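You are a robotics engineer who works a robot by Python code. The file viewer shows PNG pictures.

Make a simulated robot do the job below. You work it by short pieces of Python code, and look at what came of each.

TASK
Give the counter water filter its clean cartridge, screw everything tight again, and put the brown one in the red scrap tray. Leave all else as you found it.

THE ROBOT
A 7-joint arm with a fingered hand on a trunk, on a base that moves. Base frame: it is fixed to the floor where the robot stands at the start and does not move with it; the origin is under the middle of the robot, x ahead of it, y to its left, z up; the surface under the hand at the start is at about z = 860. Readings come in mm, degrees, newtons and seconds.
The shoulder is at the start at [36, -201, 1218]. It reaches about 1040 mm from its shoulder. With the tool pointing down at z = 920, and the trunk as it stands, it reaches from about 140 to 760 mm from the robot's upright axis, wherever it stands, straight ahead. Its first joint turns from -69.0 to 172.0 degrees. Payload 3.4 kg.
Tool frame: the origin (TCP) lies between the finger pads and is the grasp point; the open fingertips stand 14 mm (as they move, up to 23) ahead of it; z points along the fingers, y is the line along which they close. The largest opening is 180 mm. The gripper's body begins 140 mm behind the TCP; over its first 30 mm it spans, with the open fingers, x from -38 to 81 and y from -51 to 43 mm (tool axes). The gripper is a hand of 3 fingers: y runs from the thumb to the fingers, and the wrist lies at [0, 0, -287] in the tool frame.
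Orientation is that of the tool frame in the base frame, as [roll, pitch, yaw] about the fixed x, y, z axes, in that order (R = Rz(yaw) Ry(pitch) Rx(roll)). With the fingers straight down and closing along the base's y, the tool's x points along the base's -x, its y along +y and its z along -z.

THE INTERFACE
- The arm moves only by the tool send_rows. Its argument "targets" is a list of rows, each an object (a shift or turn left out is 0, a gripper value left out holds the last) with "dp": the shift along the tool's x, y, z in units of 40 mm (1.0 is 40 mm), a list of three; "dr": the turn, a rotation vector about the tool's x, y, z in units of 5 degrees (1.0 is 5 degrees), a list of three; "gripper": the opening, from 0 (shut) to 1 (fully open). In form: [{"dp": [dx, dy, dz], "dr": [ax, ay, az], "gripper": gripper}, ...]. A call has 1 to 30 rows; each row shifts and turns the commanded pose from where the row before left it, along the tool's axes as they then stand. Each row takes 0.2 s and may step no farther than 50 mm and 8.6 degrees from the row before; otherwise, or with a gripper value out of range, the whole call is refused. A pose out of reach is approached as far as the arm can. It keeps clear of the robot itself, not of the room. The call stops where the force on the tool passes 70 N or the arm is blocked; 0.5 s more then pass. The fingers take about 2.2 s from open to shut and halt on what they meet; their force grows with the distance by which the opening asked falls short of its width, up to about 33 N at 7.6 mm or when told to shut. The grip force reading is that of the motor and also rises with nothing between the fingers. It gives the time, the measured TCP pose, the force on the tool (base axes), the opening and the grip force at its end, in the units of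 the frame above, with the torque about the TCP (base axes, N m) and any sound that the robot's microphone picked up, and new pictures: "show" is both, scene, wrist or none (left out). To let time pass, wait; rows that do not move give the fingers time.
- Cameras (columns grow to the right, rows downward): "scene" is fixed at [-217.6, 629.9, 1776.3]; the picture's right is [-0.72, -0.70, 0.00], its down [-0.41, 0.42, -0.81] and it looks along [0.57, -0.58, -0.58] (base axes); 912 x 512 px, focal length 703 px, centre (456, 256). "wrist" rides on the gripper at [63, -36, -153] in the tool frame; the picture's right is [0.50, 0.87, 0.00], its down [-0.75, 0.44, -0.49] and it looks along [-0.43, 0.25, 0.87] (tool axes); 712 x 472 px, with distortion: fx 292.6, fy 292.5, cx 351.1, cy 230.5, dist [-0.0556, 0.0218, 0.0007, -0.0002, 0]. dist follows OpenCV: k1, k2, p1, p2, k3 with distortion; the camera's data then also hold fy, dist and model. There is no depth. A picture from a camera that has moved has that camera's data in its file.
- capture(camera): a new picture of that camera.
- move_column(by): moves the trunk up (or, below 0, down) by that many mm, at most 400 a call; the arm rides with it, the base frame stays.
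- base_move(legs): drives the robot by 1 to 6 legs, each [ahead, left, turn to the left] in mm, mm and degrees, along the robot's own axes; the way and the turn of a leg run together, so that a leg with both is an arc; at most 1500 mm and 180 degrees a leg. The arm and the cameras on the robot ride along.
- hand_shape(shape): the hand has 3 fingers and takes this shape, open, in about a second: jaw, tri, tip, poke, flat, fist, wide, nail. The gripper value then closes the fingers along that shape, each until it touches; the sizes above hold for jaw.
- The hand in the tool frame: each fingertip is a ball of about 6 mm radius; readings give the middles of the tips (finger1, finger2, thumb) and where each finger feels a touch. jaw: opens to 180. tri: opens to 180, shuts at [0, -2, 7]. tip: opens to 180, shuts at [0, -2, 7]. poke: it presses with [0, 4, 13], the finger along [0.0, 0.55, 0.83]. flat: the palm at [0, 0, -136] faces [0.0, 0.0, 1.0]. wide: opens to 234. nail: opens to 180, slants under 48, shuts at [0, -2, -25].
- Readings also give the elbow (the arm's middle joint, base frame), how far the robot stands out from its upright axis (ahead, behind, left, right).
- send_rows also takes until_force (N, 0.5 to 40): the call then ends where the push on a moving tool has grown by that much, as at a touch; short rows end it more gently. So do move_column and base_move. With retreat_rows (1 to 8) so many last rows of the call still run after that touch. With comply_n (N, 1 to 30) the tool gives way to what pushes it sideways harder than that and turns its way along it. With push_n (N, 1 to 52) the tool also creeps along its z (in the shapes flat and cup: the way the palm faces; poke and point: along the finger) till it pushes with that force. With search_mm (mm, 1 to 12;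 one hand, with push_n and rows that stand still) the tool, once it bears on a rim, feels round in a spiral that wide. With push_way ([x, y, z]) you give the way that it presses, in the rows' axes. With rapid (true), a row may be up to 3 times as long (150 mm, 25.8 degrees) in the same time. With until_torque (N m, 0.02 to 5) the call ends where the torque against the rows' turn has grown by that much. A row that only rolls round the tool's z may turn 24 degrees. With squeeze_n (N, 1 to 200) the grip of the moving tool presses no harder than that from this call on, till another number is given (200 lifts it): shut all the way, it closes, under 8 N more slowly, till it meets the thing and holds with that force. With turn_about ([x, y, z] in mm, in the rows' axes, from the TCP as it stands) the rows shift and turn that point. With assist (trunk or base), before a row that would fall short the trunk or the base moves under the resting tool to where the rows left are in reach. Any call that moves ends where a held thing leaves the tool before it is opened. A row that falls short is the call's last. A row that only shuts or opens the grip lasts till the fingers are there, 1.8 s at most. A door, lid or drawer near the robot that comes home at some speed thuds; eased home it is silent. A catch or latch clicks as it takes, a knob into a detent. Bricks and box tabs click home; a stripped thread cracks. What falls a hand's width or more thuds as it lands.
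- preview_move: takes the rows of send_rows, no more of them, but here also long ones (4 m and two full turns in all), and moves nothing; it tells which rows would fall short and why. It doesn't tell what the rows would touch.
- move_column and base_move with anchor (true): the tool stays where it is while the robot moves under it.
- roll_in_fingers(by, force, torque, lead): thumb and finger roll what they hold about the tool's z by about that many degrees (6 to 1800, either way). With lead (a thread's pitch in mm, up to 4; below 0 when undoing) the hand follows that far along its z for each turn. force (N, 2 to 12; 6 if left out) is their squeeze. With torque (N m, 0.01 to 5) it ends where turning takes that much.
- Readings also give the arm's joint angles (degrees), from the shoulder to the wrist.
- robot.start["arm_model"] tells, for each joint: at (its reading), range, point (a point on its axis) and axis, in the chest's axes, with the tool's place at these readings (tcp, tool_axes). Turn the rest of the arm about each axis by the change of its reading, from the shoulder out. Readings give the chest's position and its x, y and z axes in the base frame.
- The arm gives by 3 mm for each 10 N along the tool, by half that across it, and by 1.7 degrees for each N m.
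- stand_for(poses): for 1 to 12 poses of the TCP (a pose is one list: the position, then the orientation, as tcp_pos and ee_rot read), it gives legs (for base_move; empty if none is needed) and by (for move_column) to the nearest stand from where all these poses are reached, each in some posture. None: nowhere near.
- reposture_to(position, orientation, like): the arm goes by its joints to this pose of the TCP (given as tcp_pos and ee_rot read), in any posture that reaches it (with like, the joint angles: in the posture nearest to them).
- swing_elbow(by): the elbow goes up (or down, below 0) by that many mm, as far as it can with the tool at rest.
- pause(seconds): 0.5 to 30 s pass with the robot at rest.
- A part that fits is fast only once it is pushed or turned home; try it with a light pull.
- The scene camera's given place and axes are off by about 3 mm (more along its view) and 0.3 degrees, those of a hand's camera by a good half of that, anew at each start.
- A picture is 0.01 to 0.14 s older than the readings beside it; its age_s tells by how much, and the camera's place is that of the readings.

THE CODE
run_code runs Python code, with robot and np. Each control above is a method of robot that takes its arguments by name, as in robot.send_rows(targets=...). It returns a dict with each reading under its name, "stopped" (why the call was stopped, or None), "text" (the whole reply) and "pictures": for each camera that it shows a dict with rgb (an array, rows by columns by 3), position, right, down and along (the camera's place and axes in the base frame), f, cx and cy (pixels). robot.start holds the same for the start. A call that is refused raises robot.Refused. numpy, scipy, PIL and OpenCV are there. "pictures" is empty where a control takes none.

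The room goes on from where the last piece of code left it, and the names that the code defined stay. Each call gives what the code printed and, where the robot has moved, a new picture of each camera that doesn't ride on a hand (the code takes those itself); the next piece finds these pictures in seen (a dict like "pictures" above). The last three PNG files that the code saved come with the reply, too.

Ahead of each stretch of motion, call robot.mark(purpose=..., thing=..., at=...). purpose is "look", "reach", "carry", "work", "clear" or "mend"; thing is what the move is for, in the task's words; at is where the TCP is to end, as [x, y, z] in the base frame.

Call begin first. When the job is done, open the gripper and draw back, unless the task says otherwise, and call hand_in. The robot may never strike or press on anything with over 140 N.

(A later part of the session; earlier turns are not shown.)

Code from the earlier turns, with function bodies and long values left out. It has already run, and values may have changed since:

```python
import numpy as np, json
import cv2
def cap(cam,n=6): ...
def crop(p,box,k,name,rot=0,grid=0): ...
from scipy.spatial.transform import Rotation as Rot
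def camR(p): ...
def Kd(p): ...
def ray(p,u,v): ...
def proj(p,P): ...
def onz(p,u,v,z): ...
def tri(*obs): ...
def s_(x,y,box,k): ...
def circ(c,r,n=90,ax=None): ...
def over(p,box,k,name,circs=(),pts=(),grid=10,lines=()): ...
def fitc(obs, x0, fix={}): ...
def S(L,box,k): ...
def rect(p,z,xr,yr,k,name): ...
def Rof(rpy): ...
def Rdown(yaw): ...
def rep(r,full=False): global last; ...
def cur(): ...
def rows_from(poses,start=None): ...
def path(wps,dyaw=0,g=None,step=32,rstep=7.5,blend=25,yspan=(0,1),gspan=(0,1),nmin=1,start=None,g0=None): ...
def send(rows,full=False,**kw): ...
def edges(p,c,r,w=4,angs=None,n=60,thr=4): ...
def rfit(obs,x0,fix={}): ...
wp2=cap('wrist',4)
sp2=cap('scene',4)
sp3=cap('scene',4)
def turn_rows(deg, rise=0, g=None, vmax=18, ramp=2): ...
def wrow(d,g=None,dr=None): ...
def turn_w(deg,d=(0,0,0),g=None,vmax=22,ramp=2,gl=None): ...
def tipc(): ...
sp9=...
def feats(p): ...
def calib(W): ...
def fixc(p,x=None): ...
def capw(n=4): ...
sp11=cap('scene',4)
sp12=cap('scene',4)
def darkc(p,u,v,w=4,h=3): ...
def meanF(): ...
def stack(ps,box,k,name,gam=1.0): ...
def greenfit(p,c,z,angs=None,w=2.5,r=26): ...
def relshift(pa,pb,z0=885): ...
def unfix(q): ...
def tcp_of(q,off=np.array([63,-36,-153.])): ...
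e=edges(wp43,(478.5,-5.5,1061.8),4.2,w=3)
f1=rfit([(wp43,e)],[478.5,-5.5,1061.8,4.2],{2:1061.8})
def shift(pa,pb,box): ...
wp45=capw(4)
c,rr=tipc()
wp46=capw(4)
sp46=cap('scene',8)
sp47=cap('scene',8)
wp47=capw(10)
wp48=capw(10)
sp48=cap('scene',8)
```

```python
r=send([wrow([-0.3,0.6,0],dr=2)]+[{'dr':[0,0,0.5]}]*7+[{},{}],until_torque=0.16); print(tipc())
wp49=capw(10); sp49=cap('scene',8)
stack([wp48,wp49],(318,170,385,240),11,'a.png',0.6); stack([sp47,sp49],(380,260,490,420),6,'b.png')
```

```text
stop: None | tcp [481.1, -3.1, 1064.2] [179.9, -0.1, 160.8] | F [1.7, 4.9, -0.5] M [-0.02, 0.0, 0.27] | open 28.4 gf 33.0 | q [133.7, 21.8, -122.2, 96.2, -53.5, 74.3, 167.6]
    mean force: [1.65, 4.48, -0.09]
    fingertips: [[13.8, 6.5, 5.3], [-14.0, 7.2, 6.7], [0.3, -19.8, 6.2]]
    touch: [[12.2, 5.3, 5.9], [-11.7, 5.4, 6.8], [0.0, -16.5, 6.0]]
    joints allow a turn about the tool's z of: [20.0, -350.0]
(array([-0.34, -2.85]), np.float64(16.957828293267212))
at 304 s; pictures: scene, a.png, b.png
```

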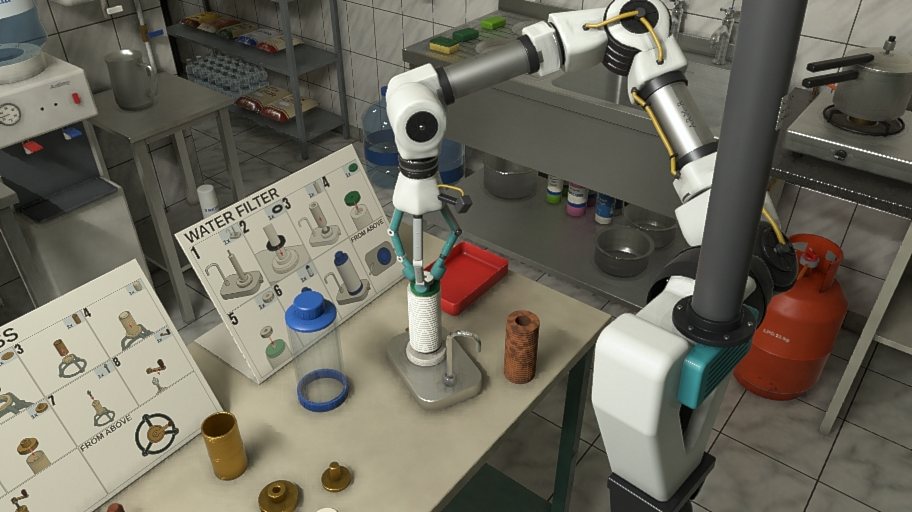

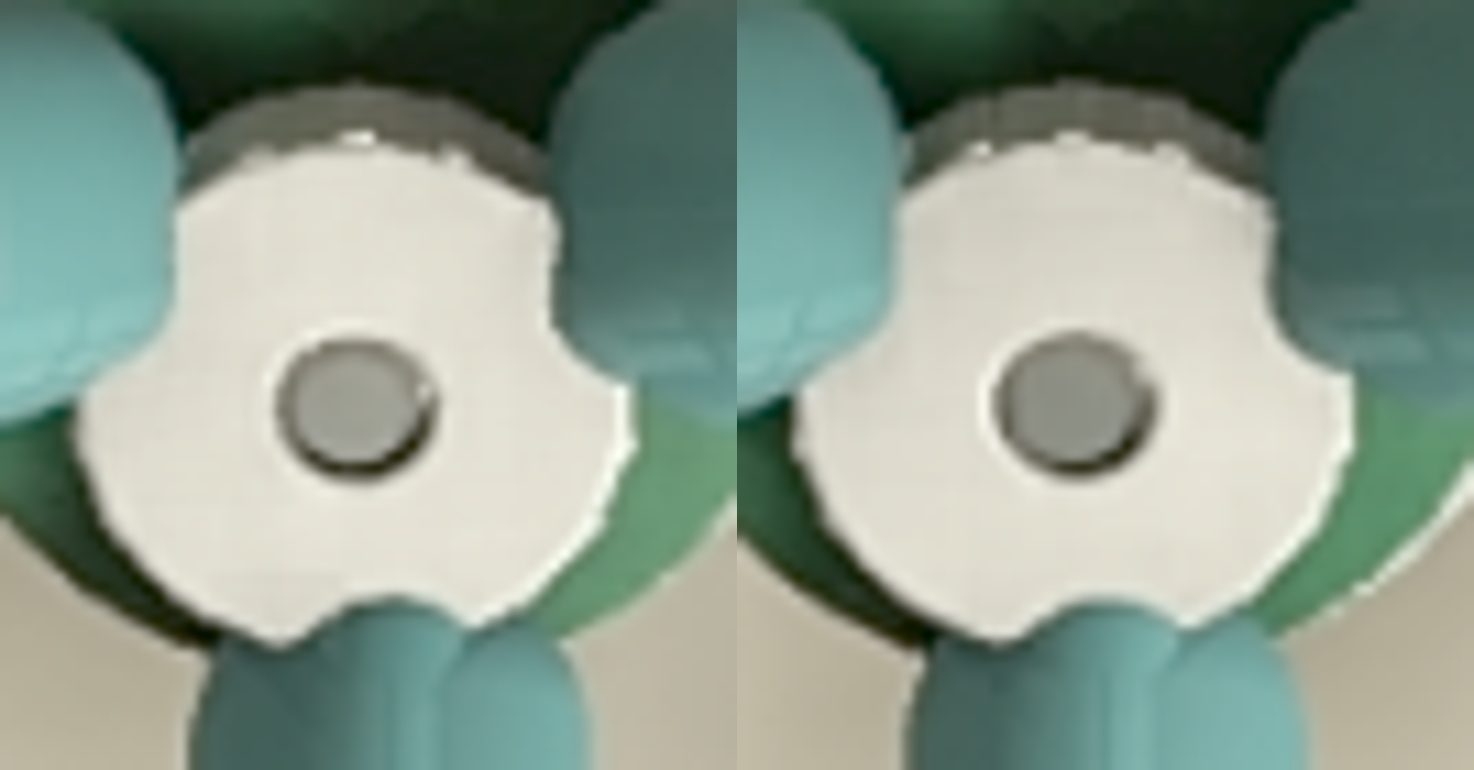

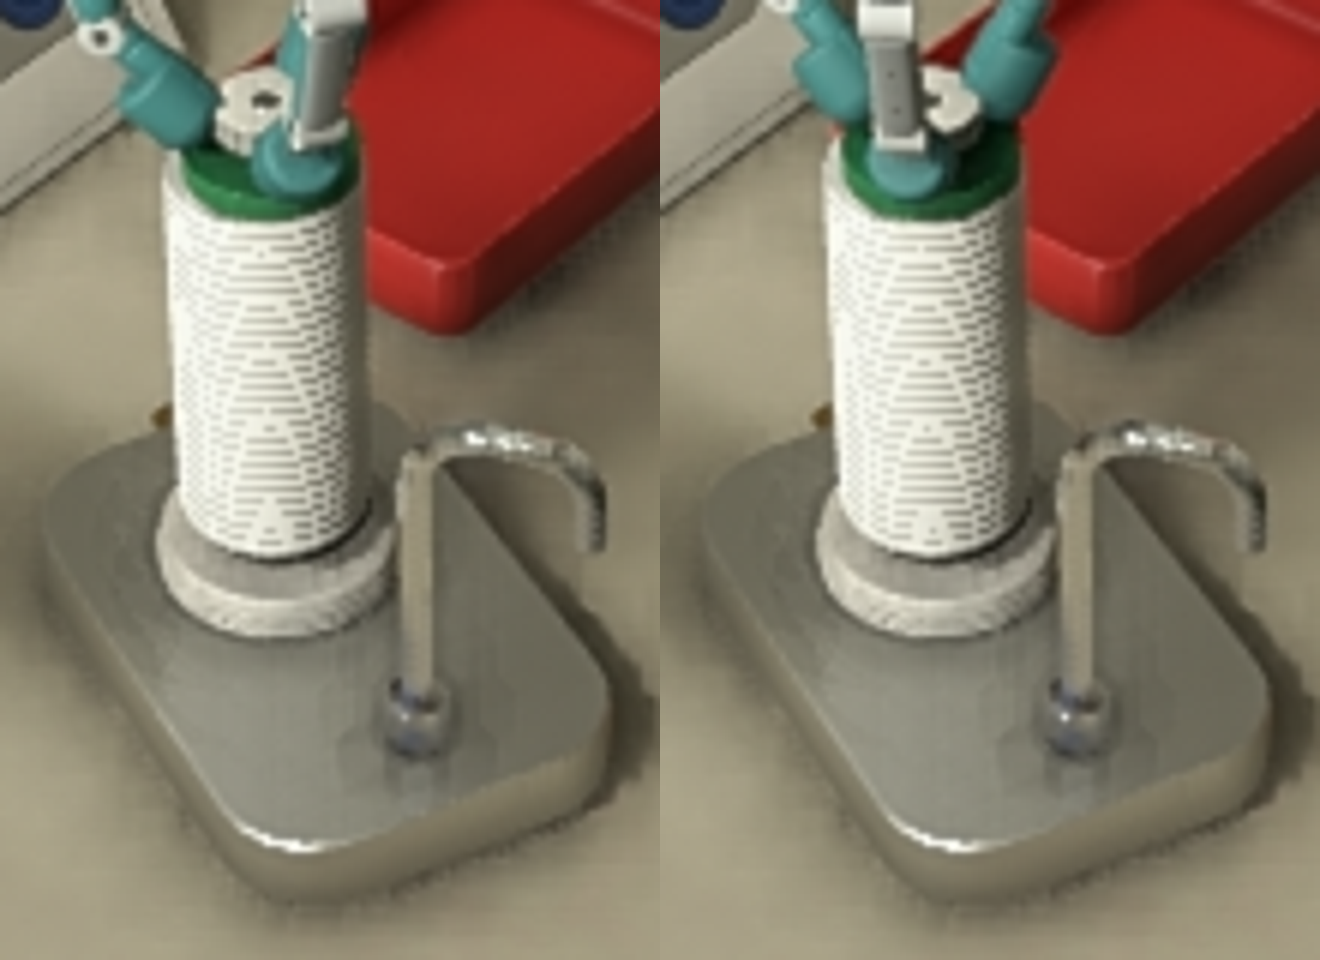

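```python
r=send([{'gripper':46/180}]+turn_w(-100,(-0.6,0.6,-0.8),ramp=1)+[{'gripper':34/180},{'gripper':20/180},{}]); c,rr=tipc(); print(c,rr)
wp50=capw(8); log=[]
if rr<19.5 and np.linalg.norm(c)<3:
    r=send([{'dr':[0,0,0.6]}]*10+[{},{}],until_torque=0.36,turn_about=[c[0]*0.7,c[1]*0.7,0]); print(tipc())
wp51=capw(8); sp51=cap('scene',8)
stack([wp50,wp51],(318,170,385,240),11,'a.png',0.6); stack([sp49,sp51],(380,260,490,420),6,'b.png')
```

```text
stop: None | tcp [478.6, -3.4, 1063.4] [179.6, 0.0, -99.8] | F [0.9, -1.4, 0.5] M [-0.01, 0.02, -0.07] | open 31.8 gf 32.8 | q [122.5, 25.2, -106.9, 95.2, -64.3, 84.7, 74.8]
    mean force: [0.17, -0.46, 0.45]
    fingertips: [[13.5, 11.3, 5.3], [-12.6, 9.0, 5.7], [-0.1, -16.6, 4.7]]
    touch: [[11.9, 7.4, 6.0], [-11.0, 7.1, 5.0], [0.2, -15.4, 5.3]]
    joints allow a turn about the tool's z of: [120.0, -250.0]
[ 1.35 -0.04] 16.622021224940077
stop: stopped in row 10: the torque grew by the amount asked; the commanded pose is now the measured one | tcp [478.3, -3.2, 1062.5] [179.7, 0.0, -124.8] | F [-2.6, 0.8, -0.1] M [-0.01, -0.01, 0.32] | open 31.6 gf 33.4 | q [125.0, 24.6, -110.4, 95.4, -62.0, 82.1, 98.5]
    fingertips: [[13.1, 9.6, 5.4], [-11.9, 8.5, 4.8], [0.4, -19.1, 4.8]]
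    touch: [[10.8, 8.3, 5.2], [-9.7, 5.9, 4.4], [-0.1, -16.1, 5.5]]
    joints allow a turn about the tool's z of: [90.0, -270.0]
    stopped in row 10: the torque grew by the amount asked; the commanded pose is now the measured one
(array([ 1.1 , -2.25]), np.float64(16.865855252792542))
at 312 s; pictures: scene, a.png, b.png
```

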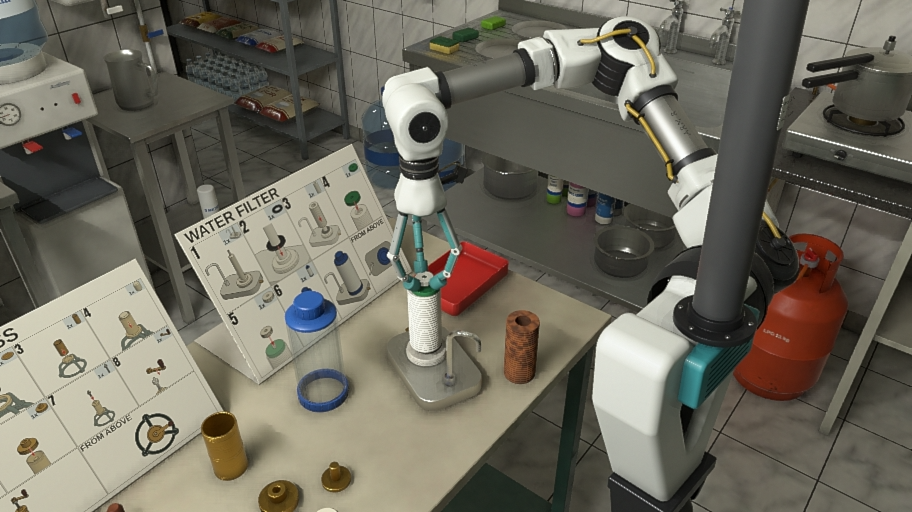

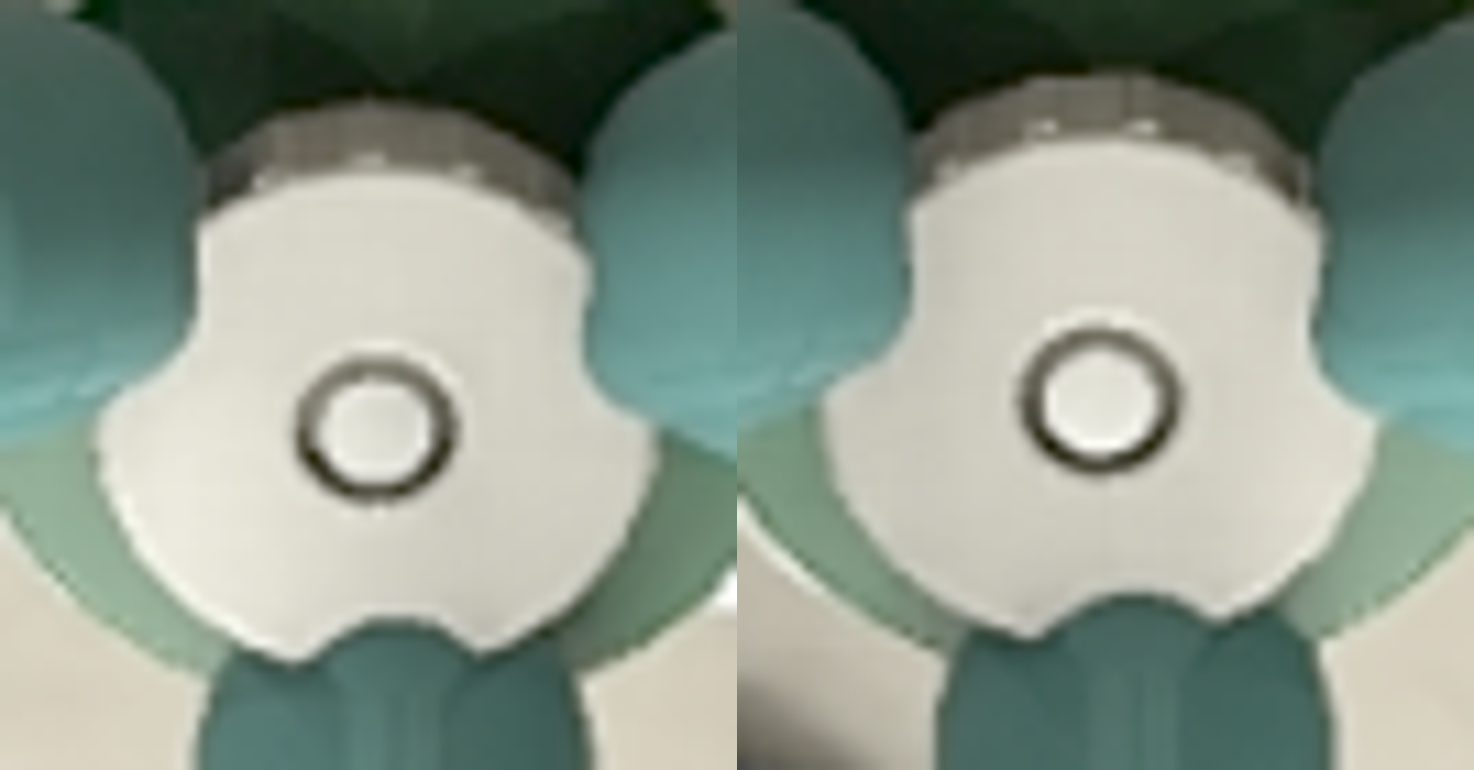

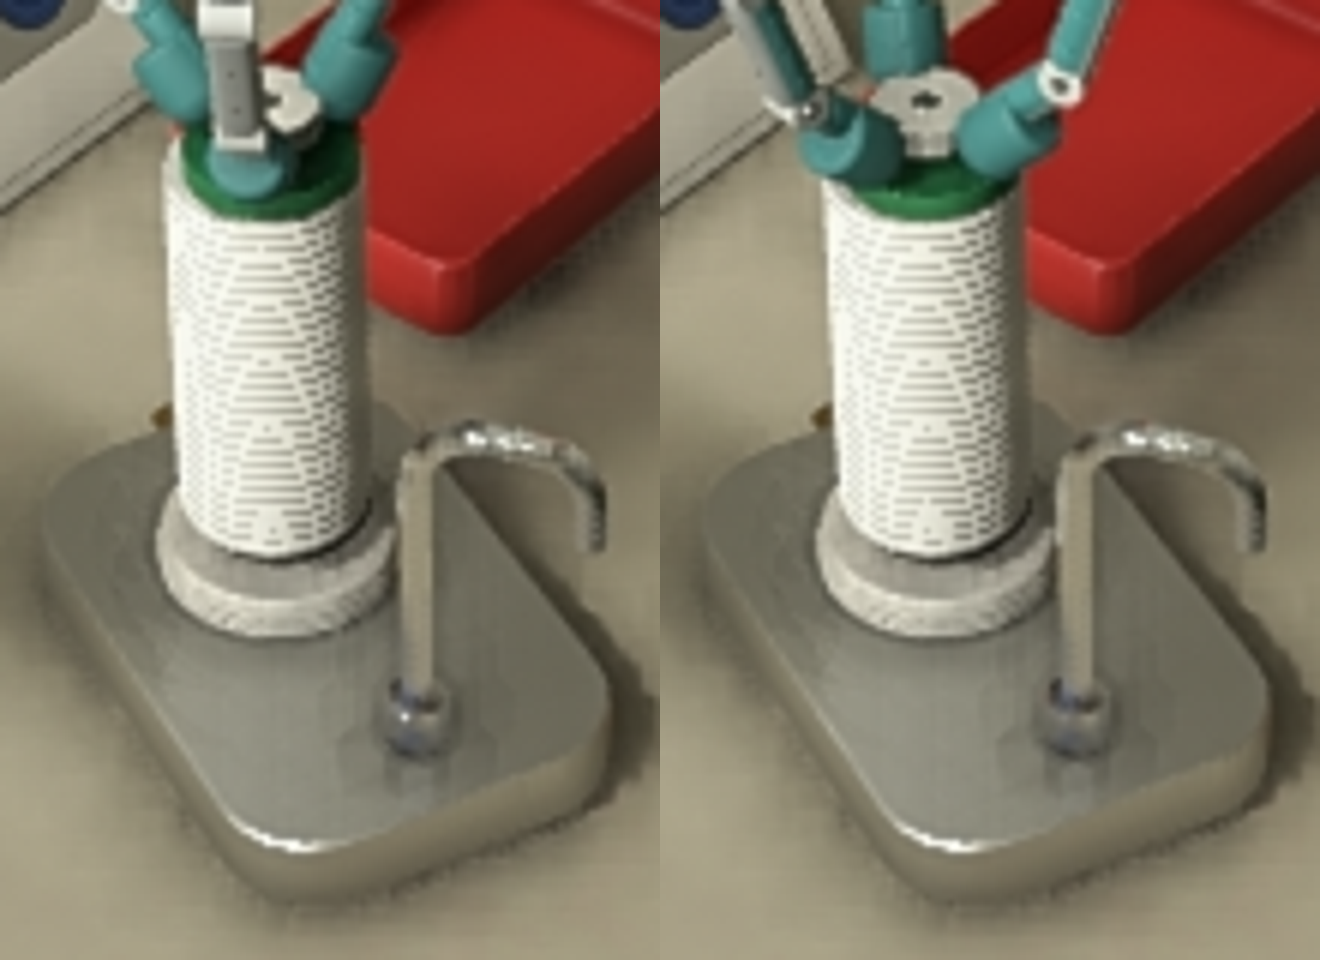

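```python
c,rr=tipc()
r=send([{'dr':[0,0,0.4]}]*14+[{},{}],until_torque=0.11,turn_about=[c[0]*0.6,c[1]*0.6,0]); print(tipc())
wp52=capw(8); sp52=cap('scene',8)
stack([wp51,wp52],(318,170,385,240),11,'a.png',0.6); stack([sp51,sp52],(380,260,490,420),6,'b.png')
def shift(pa,pb,box):
    a=pa['rgb'][box[1]:box[3],box[0]:box[2]].astype(np.float32).mean(2); b=pb['rgb'][box[1]:box[3],box[0]:box[2]].astype(np.float32).mean(2)
    W=np.eye(2,3,dtype=np.float32)
    try: cc,W=cv2.findTransformECC(a,b,W,cv2.MOTION_TRANSLATION,(3,100,1e-6),None,1); return W[:,2].round(2).tolist(),round(cc,2)
    except Exception as ex: return None
for a,b in ((sp2,sp3),(sp11,sp12),(sp51,sp52)): print([shift(a,b,bx) for bx in ((410,388,485,415),(468,338,486,358))])
```

```text
stop: None | tcp [479.9, -1.5, 1062.2] [179.6, 0.1, -152.7] | F [-1.1, 2.0, 0.5] M [0.01, -0.04, 0.38] | open 32.8 gf 33.2 | q [127.4, 23.9, -113.7, 95.6, -59.8, 79.6, 125.2]
    mean force: [-1.43, 2.46, 0.24]
    fingertips: [[15.0, 6.8, 5.1], [-11.8, 7.6, 4.8], [0.3, -20.4, 5.7]]
    touch: [[13.2, 4.9, 4.7], [-10.0, 3.5, 5.0], [0.2, -17.7, 5.2]]
    joints allow a turn about the tool's z of: [60.0, -300.0]
(array([ 1.28, -3.36]), np.float64(17.068461005192262))
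[([0.6399999856948853, -0.5899999737739563], 0.96), ([0.9599999785423279, -0.8799999952316284], 0.98)]
[([-0.029999999329447746, 0.009999999776482582], 1.0), ([-0.009999999776482582, -0.029999999329447746], 0.99)]
[([-0.009999999776482582, 0.009999999776482582], 1.0), ([-0.0, -0.029999999329447746], 1.0)]
at 318 s; pictures: scene, a.png, b.png
```

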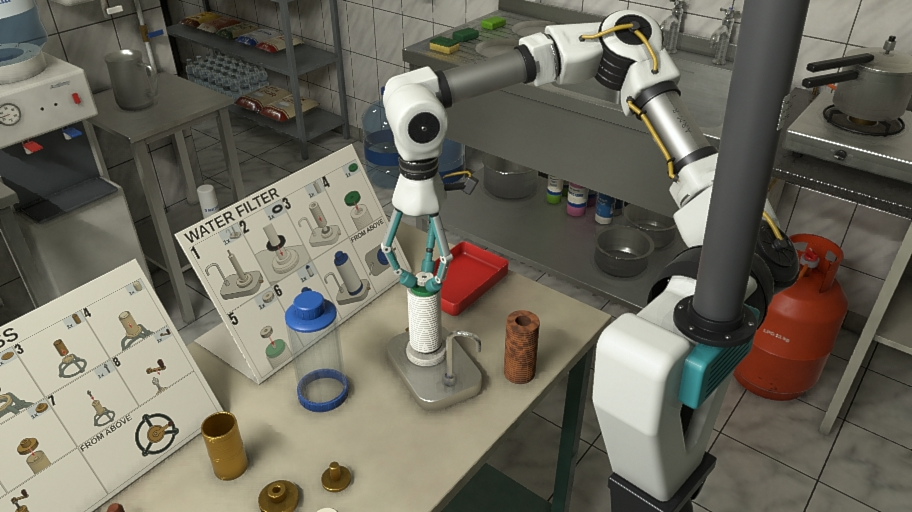

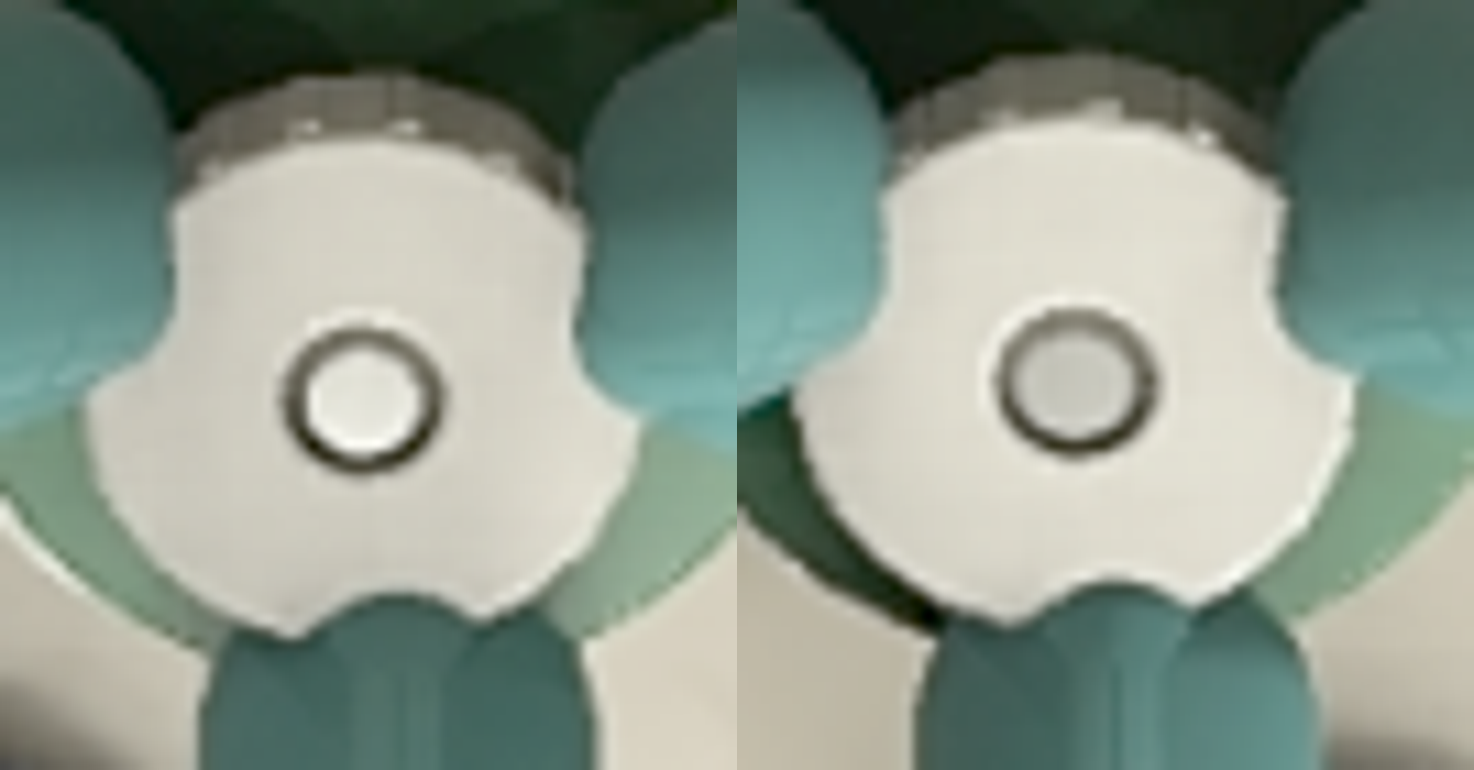

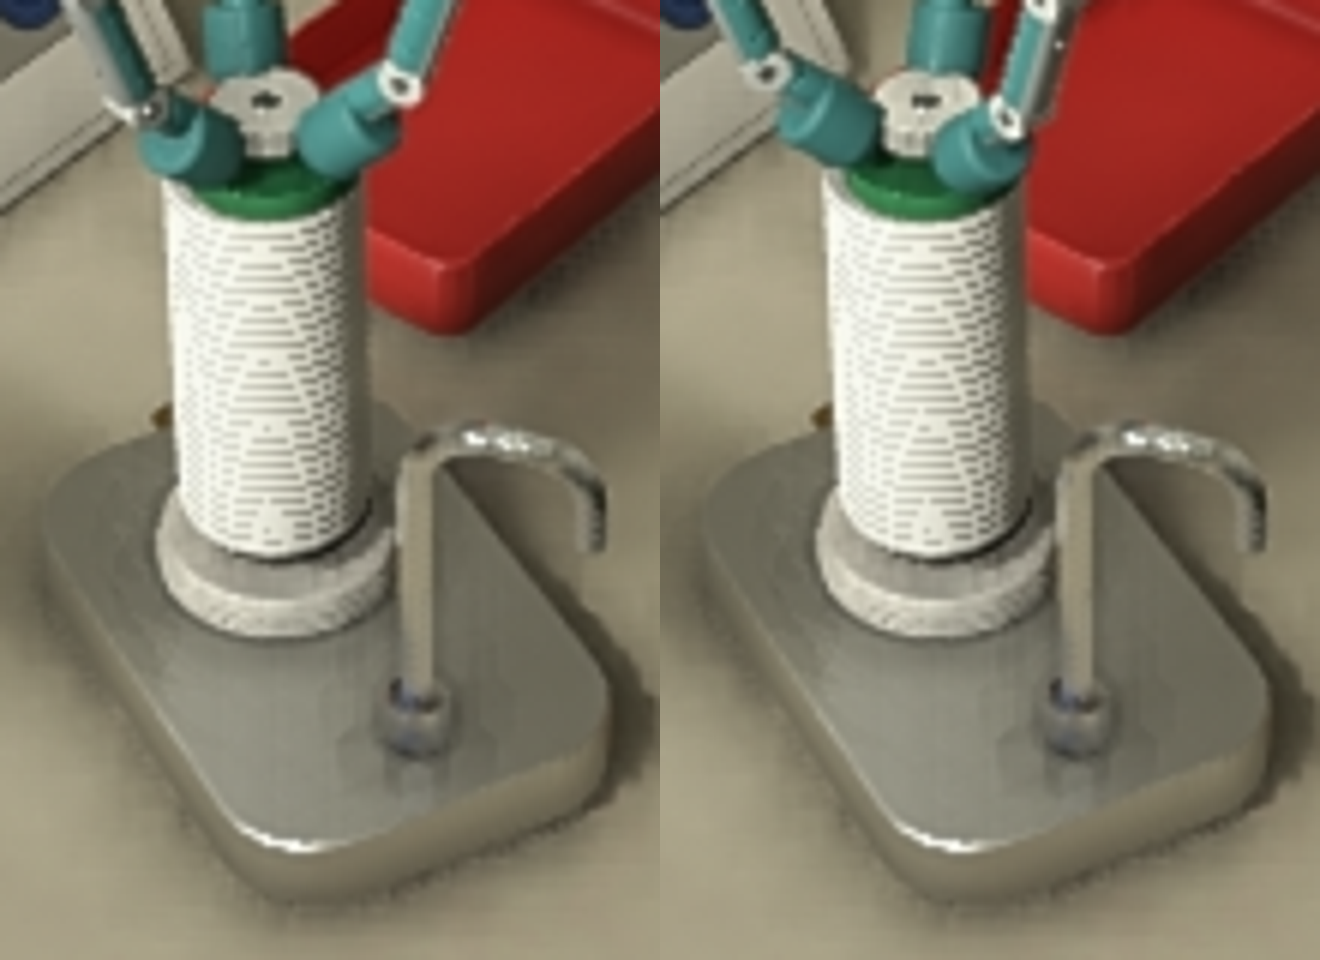

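```python
def pathz(wps,dyaw,g=None,step=32,rstep=22,blend=25,yspan=(0,1),gspan=(0,1),nmin=1):
    # like path(), but rows roll purely about the tool's z; the last row levels the tool
    p0,R0=cur(); base=path(wps,dyaw=dyaw,g=g,step=step,rstep=rstep,blend=blend,yspan=yspan,gspan=gspan,nmin=nmin)
    poses=[];p,R=p0.copy(),R0
    for row in base:
        p=p+R.apply(np.array(row['dp'])*40); R=R*Rot.from_rotvec(np.array(row['dr'])*5,degrees=True); poses.append((p,R,row.get('gripper')))
    out=[];p,R=p0.copy(),R0
    for i,(P,Q,gg) in enumerate(poses):
        rv=(R.inv()*Q).as_rotvec(degrees=True)
        if np.linalg.norm(rv)>8: rv[:2]=0
        row={'dp':(R.inv().apply(P-p)/40).tolist(),'dr':(rv/5).tolist()}
        if gg is not None: row['gripper']=gg
        out.append(row); p=P; R=R*Rot.from_rotvec(rv,degrees=True)
    return out
robot.mark(purpose='clear',thing='cartridge nut',at=[480,-2,1110])
r=rep(robot.hand_shape(shape='jaw'))
robot.mark(purpose='reach',thing='filter housing',at=[561,177,1074])
rows=pathz([(480,-2,1135),(560.5,177,1140),(560.5,177,1112)],258,g=76,yspan=(0.08,0.85),gspan=(0.15,0.8),blend=25)
pv=robot.preview_move(targets=rows)['text']; print(len(rows),pv)
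if pv.startswith('every'): r=send(rows)
wp53=capw(6); sp53=cap('scene',8); t53=tcp_of(wp53); print(t53)
e=edges(wp53,(561,177,1047),41.8,w=6); f1=rfit([(wp53,e)],[561,177,1047,41.8],{2:1047}); print('lid',f1)
over(wp53,(270,80,440,260),6,'a.png',[((*f1[0][:2],1047),f1[0][3]),((*f1[0][:2],1079),23),((*f1[0][:2],878),42.5)],grid=10)
stack([sp9,sp53],(395,260,465,375),9,'b.png')
```

```text
stop: None | tcp [481.3, -1.2, 1063.2] [179.7, 0.1, -153.4] | F [-0.8, -0.1, -1.4] M [-0.01, 0.0, -0.02] | open 178.5 gf 0.1 | q [127.4, 23.9, -113.8, 95.6, -59.7, 79.6, 125.7]
    fingertips: [[81.8, 47.0, 8.0], [-82.3, 47.0, 8.2], [0.1, -92.1, 7.7]]
20 every row is in reach
fingertips at the last pose, as now bent (base frame): [[584.0, 267.0, 1102.0], [626.0, 109.0, 1103.0], [470.0, 153.0, 1102.0]]
Traceback (most recent call last):
  File "code70", line 21, in <module>
    if pv.startswith('every'): r=send(rows)
                                 ~~~~^^^^^^
  File "code6", line 44, in send
    r=rep(robot.send_rows(targets=rows[i:i+30],**kw),full)
          ~~~~~~~~~~~~~~~^^^^^^^^^^^^^^^^^^^^^^^^^^^
Refused: row 4 steps farther than a row can; nothing moved
at 319 s; pictures: scene
```

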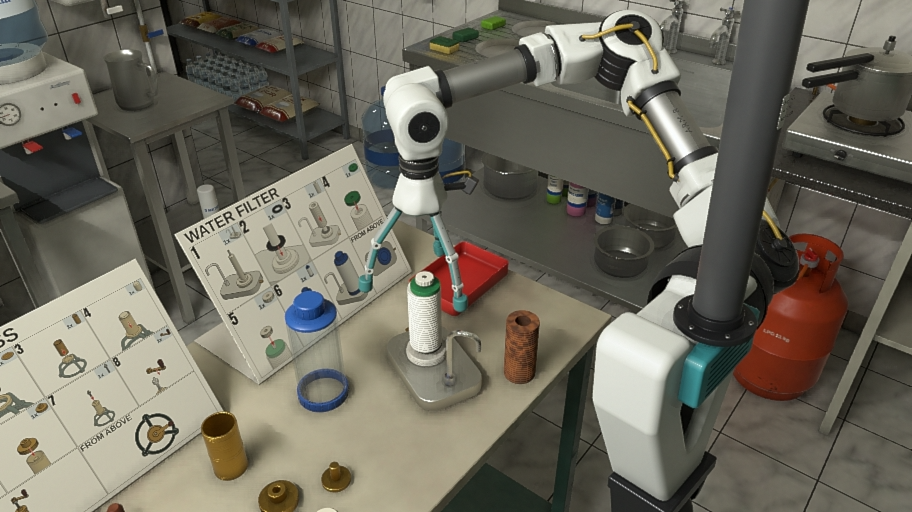

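```python
rows=path([(480,-2,1135),(560.5,177,1140),(560.5,177,1113)],dyaw=258,g=76,yspan=(0.08,0.85),gspan=(0.15,0.8),blend=25,rstep=20)
print(len(rows)); r=send(rows,rapid=True)
wp53=capw(6); sp53=cap('scene',8); t53=tcp_of(wp53); print(t53)
e=edges(wp53,(561,177,1047),41.8,w=6); f1=rfit([(wp53,e)],[561,177,1047,41.8],{2:1047}); print('lid',f1)
over(wp53,(270,80,440,260),6,'a.png',[((*f1[0][:2],1047),f1[0][3]),((*f1[0][:2],1079),23),((*f1[0][:2],878),42.5)],grid=10)
stack([sp9,sp53],(395,260,465,375),9,'b.png')
```

```text
22
stop: None | tcp [557.2, 175.6, 1113.2] [-179.7, 0.2, 104.7] | F [0.2, -0.1, -0.4] M [0.01, 0.0, -0.01] | open 75.2 gf 0.1 | q [110.7, -5.6, -86.5, 50.5, -77.9, 102.5, -136.9]
    fingertips: [[37.3, 21.6, 7.1], [-37.9, 22.6, 6.9], [0.6, -44.4, 7.3]]
    joints allow a turn about the tool's z of: [310.0, -30.0]
(array([ 558.34,  175.8 , 1112.3 ]), array([-179.8 ,    0.38,  104.72]))
lid (array([ 556.14,  176.25, 1047.  ,   40.53]), np.float64(0.12), [40])
at 324 s; pictures: scene, a.png, b.png
```

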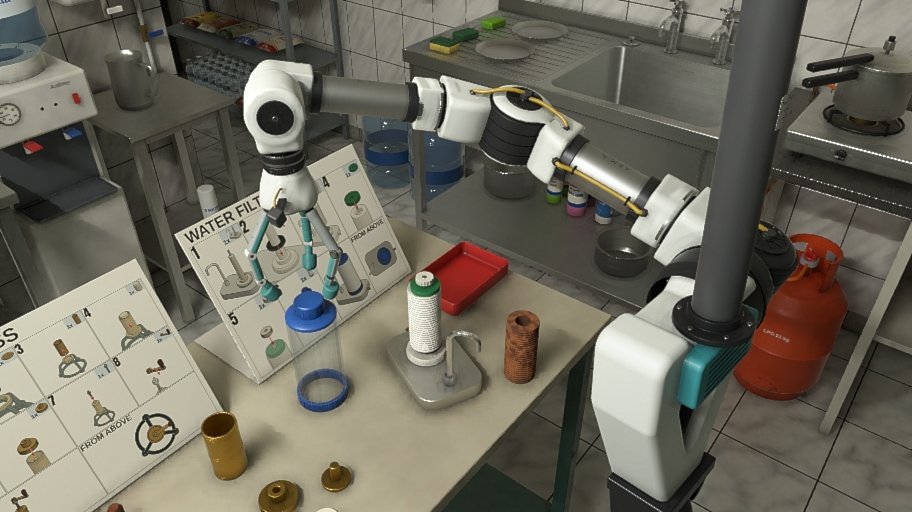

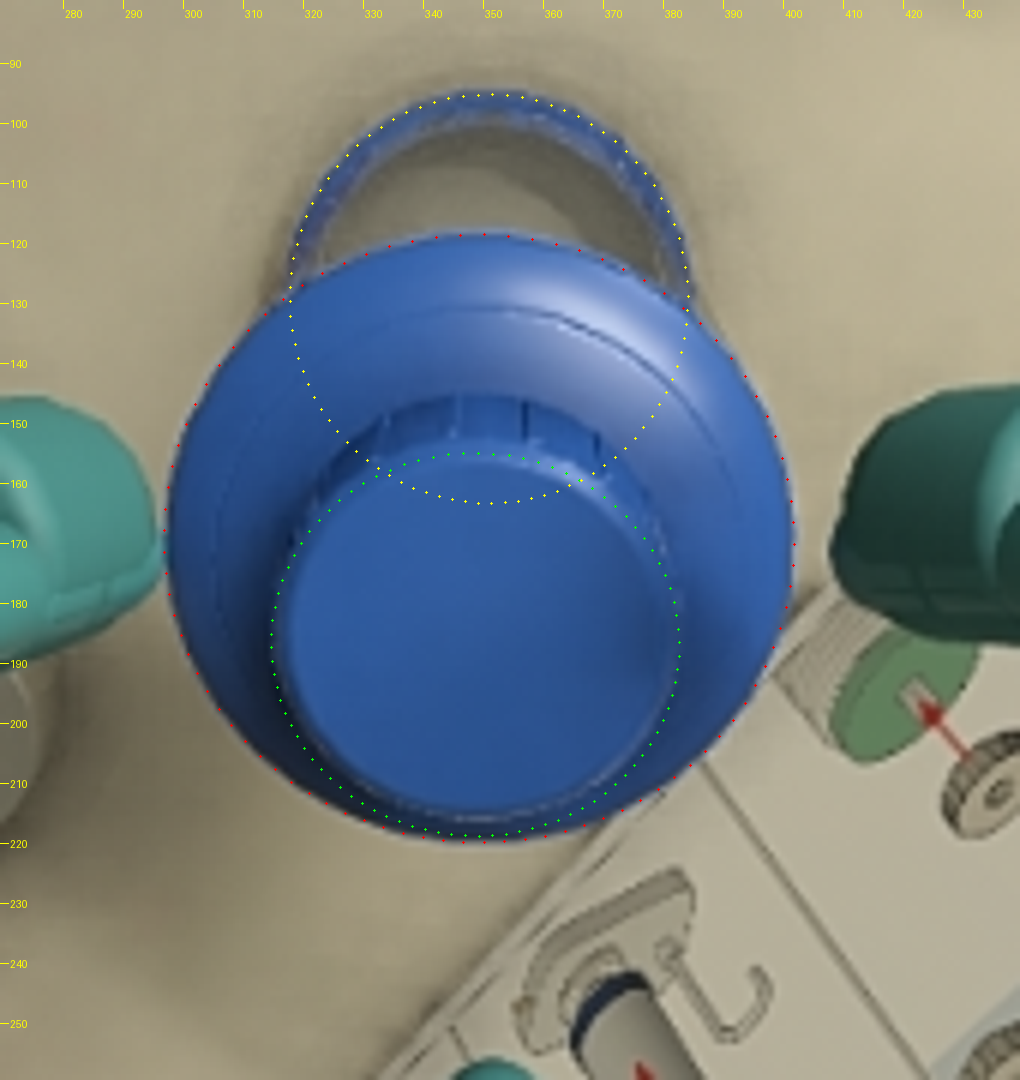

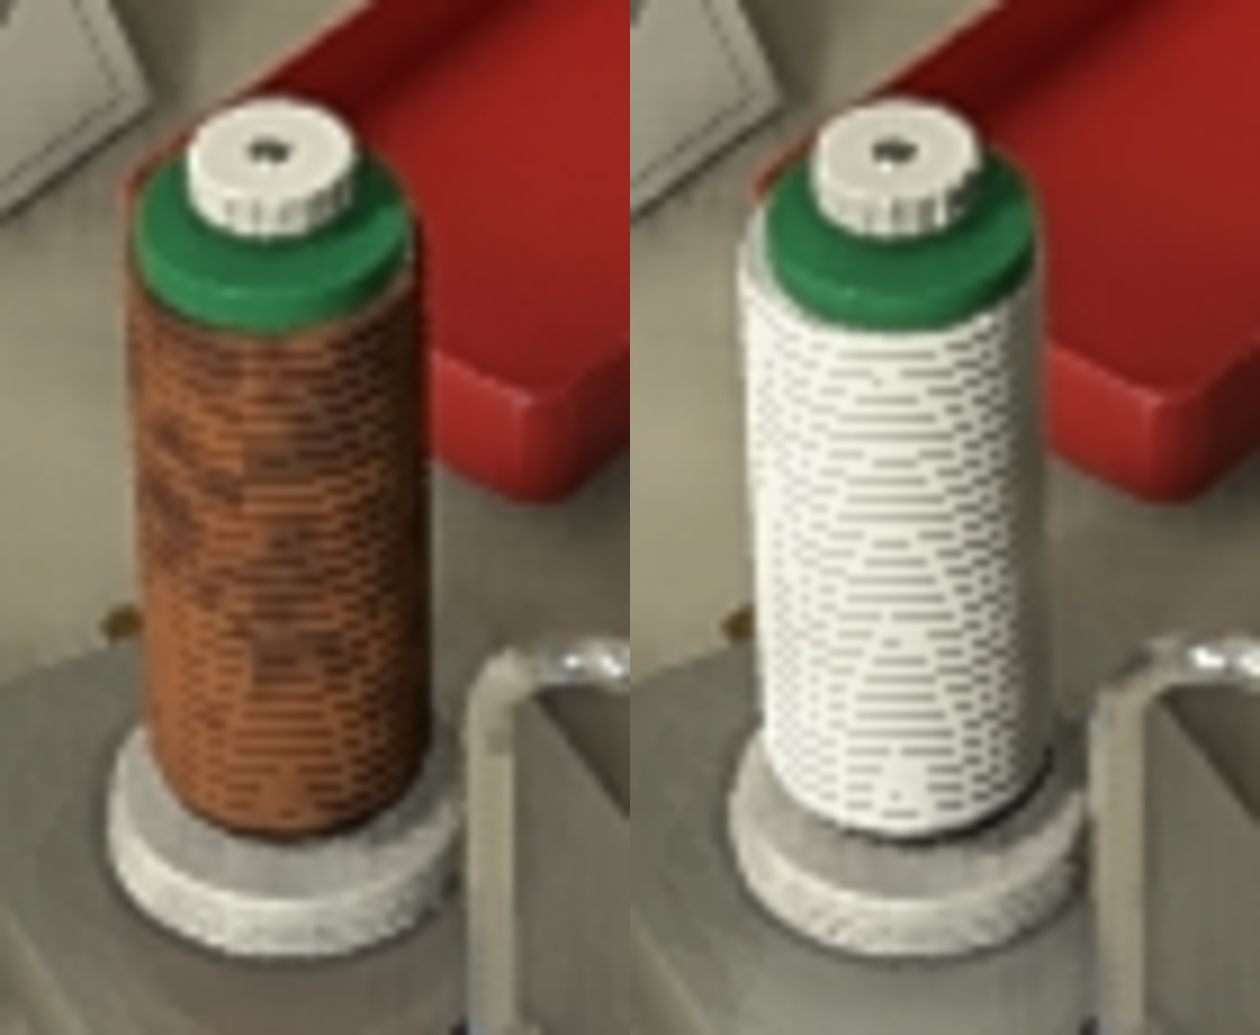

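```python
f2=rfit([(wp53,e)],[557,176,1042,41.8],{2:1042}); print(f2)
d=np.r_[f2[0][:2]-t53[0][:2]-np.array([1.0,0.7]),1070.7-1112.8]; print(d)
p,R=cur()
r=send(path([p+d],g=60,step=14))
r=send([{'gripper':50/180},{'gripper':39/180},{},{}]); print(tipc())
wp54=capw(6); sp54=cap('scene',6); print(tcp_of(wp54))
stack([wp2,wp54],(280,85,425,265),5,'a.png'); stack([sp53,sp54],(270,270,360,420),7,'b.png')
```

```text
(array([ 557.27,  175.01, 1042.  ,   41.45]), np.float64(0.13), [40])
[ -2.07  -1.49 -42.1 ]
stop: None | tcp [555.8, 173.4, 1069.1] [179.9, 0.0, 104.9] | F [-0.9, 0.0, -0.6] M [0.0, 0.02, -0.02] | open 58.2 gf 0.0 | q [106.8, -3.3, -88.6, 56.1, -79.3, 97.9, -134.4]
    fingertips: [[31.0, 17.4, 6.9], [-31.3, 17.8, 7.2], [0.4, -35.8, 6.4]]
    joints allow a turn about the tool's z of: [310.0, -30.0]
stop: None | tcp [556.0, 173.1, 1068.8] [179.8, 0.0, 105.0] | F [0.3, 0.1, 0.3] M [0.0, -0.07, 0.0] | open 47.5 gf 33.6 | q [106.8, -3.2, -88.6, 56.4, -79.4, 97.8, -134.3]
    mean force: [-0.06, 0.2, -0.06]
    fingertips: [[23.4, 15.0, 5.2], [-21.5, 12.9, 5.8], [-0.3, -25.7, 4.5]]
    touch: [[20.7, 13.2, 6.2], [-18.8, 12.1, 6.1], [0.7, -24.3, 4.5]]
    joints allow a turn about the tool's z of: [310.0, -30.0]
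(array([1.58, 0.45]), np.float64(26.222507710024797))
(array([ 556.16,  173.58, 1068.64]), array([179.8 ,   0.  , 104.87]))
at 327 s; pictures: scene, a.png, b.png
```

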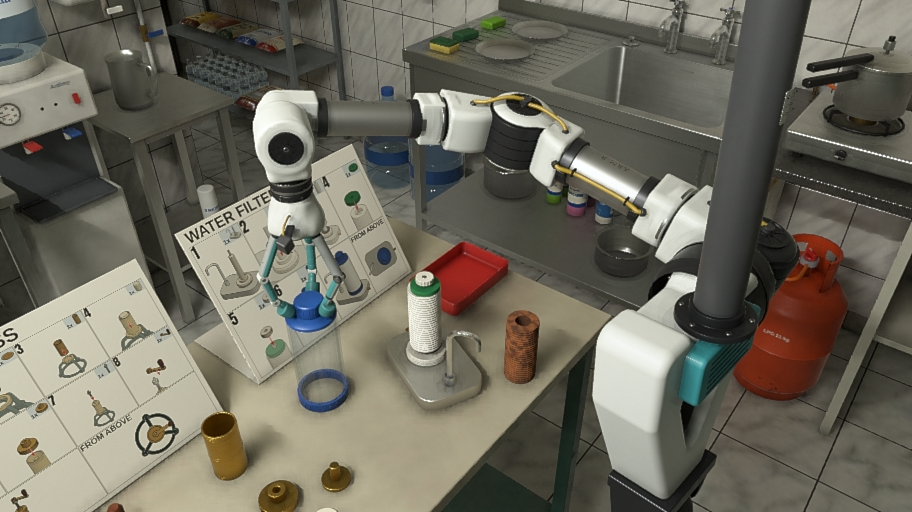

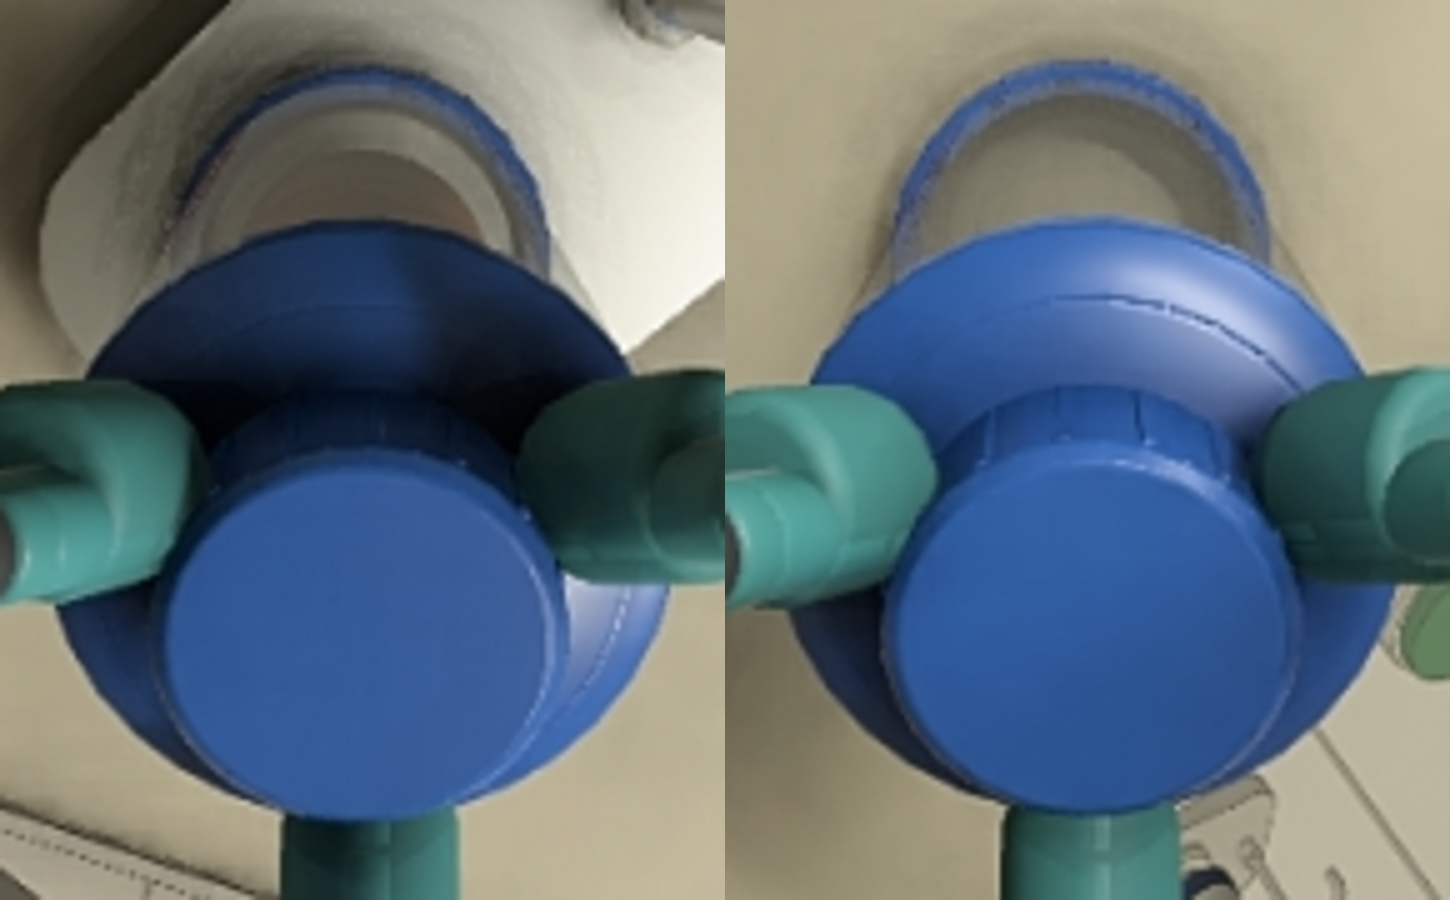

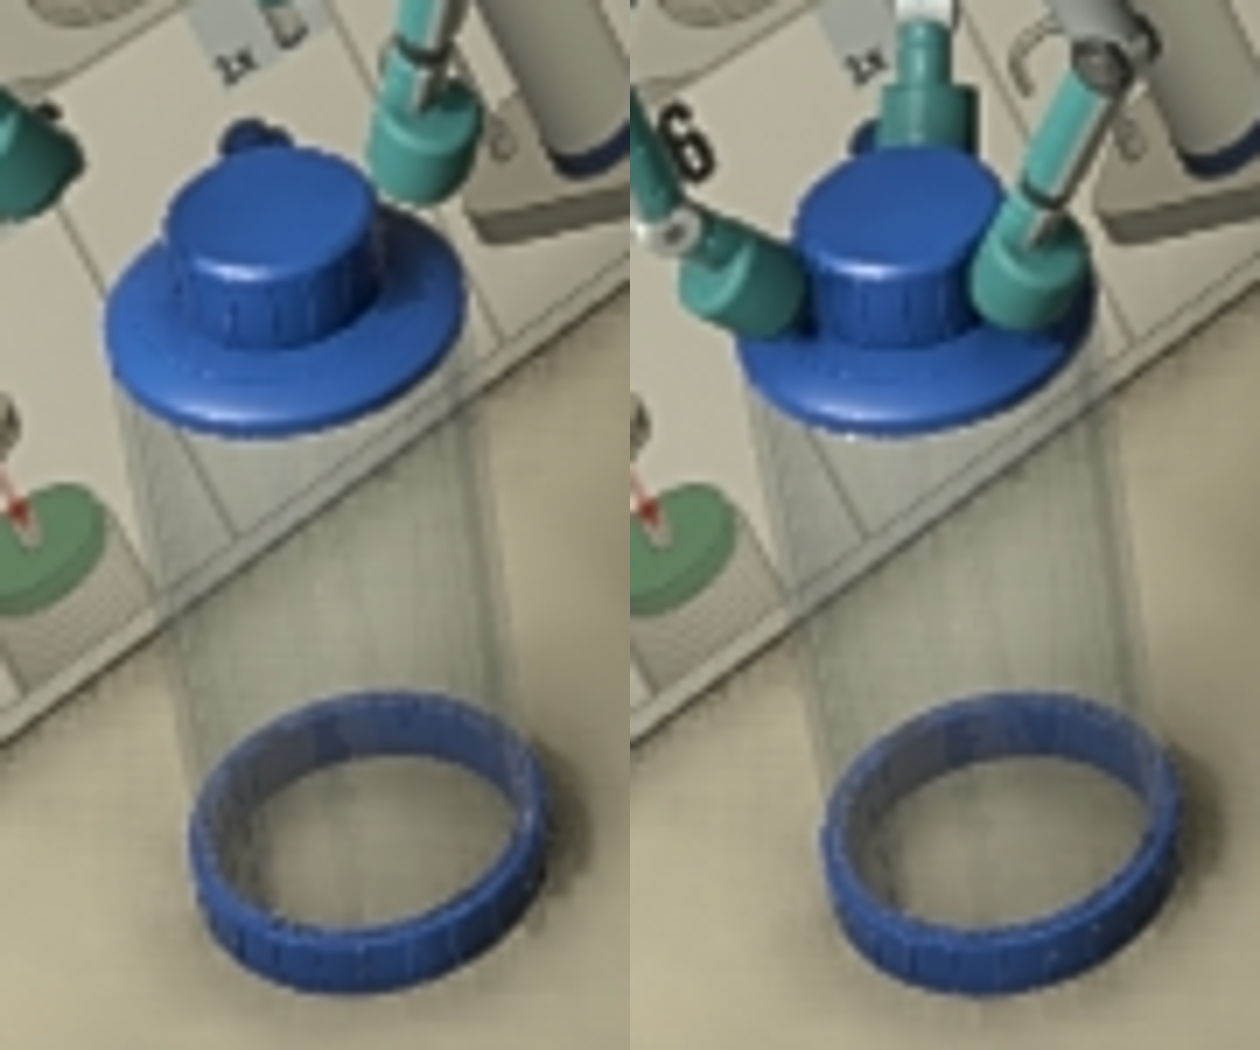

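```python
robot.mark(purpose='carry',thing='filter housing',at=[479.6,-4.3,1104])
rows=path([(556,173,1205),(515,78,1300),(479.6,-4.3,1304),(479.6,-4.3,1279)],dyaw=18,yspan=(0.2,0.8),step=34,blend=22)
rows[0]['gripper']=42/180
pv=robot.preview_move(targets=rows)['text']; print(len(rows),pv)
if pv.startswith('every'): r=send(rows); print(tipc())
wp55=capw(6); sp55=cap('scene',6); t55=tcp_of(wp55); print(t55)
tz=t55[0][2]
over(wp55,(280,70,425,265),6,'a.png',[((479.7,-4.2,tz-208.7+17),42.5),((479.7,-4.2,1046),25.5),((479.7,-4.2,1061),15),((479.7,-4.2,903),35)],grid=10)
crop(sp55,(375,130,480,375),5,'b.png',grid=10)
```

```text
15 every row is in reach
fingertips at the last pose, as now bent (base frame): [[480.0, 26.0, 1273.0], [502.0, -13.0, 1273.0], [458.0, -16.0, 1274.0]]
stop: None | tcp [479.3, -2.7, 1280.9] [-180.0, 0.1, 122.9] | F [-0.7, -0.8, -3.7] M [-0.01, -0.03, -0.04] | open 48.3 gf 27.0 | q [130.2, 19.6, -92.4, 73.6, -58.7, 109.0, -154.3]
    fingertips: [[25.0, 14.3, 6.0], [-21.5, 12.9, 5.8], [-0.1, -26.8, 4.6]]
    touch: [[20.7, 11.6, 6.3], [-19.6, 12.2, 5.0], [0.0, -24.4, 5.2]]
    joints allow a turn about the tool's z of: [350.0, -20.0]
(array([2.16, 0.04]), np.float64(26.929999226630546))
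(array([ 478.19,   -2.65, 1279.74]), array([-179.92,    0.17,  122.7 ]))
at 331 s; pictures: scene, a.png, b.png
```

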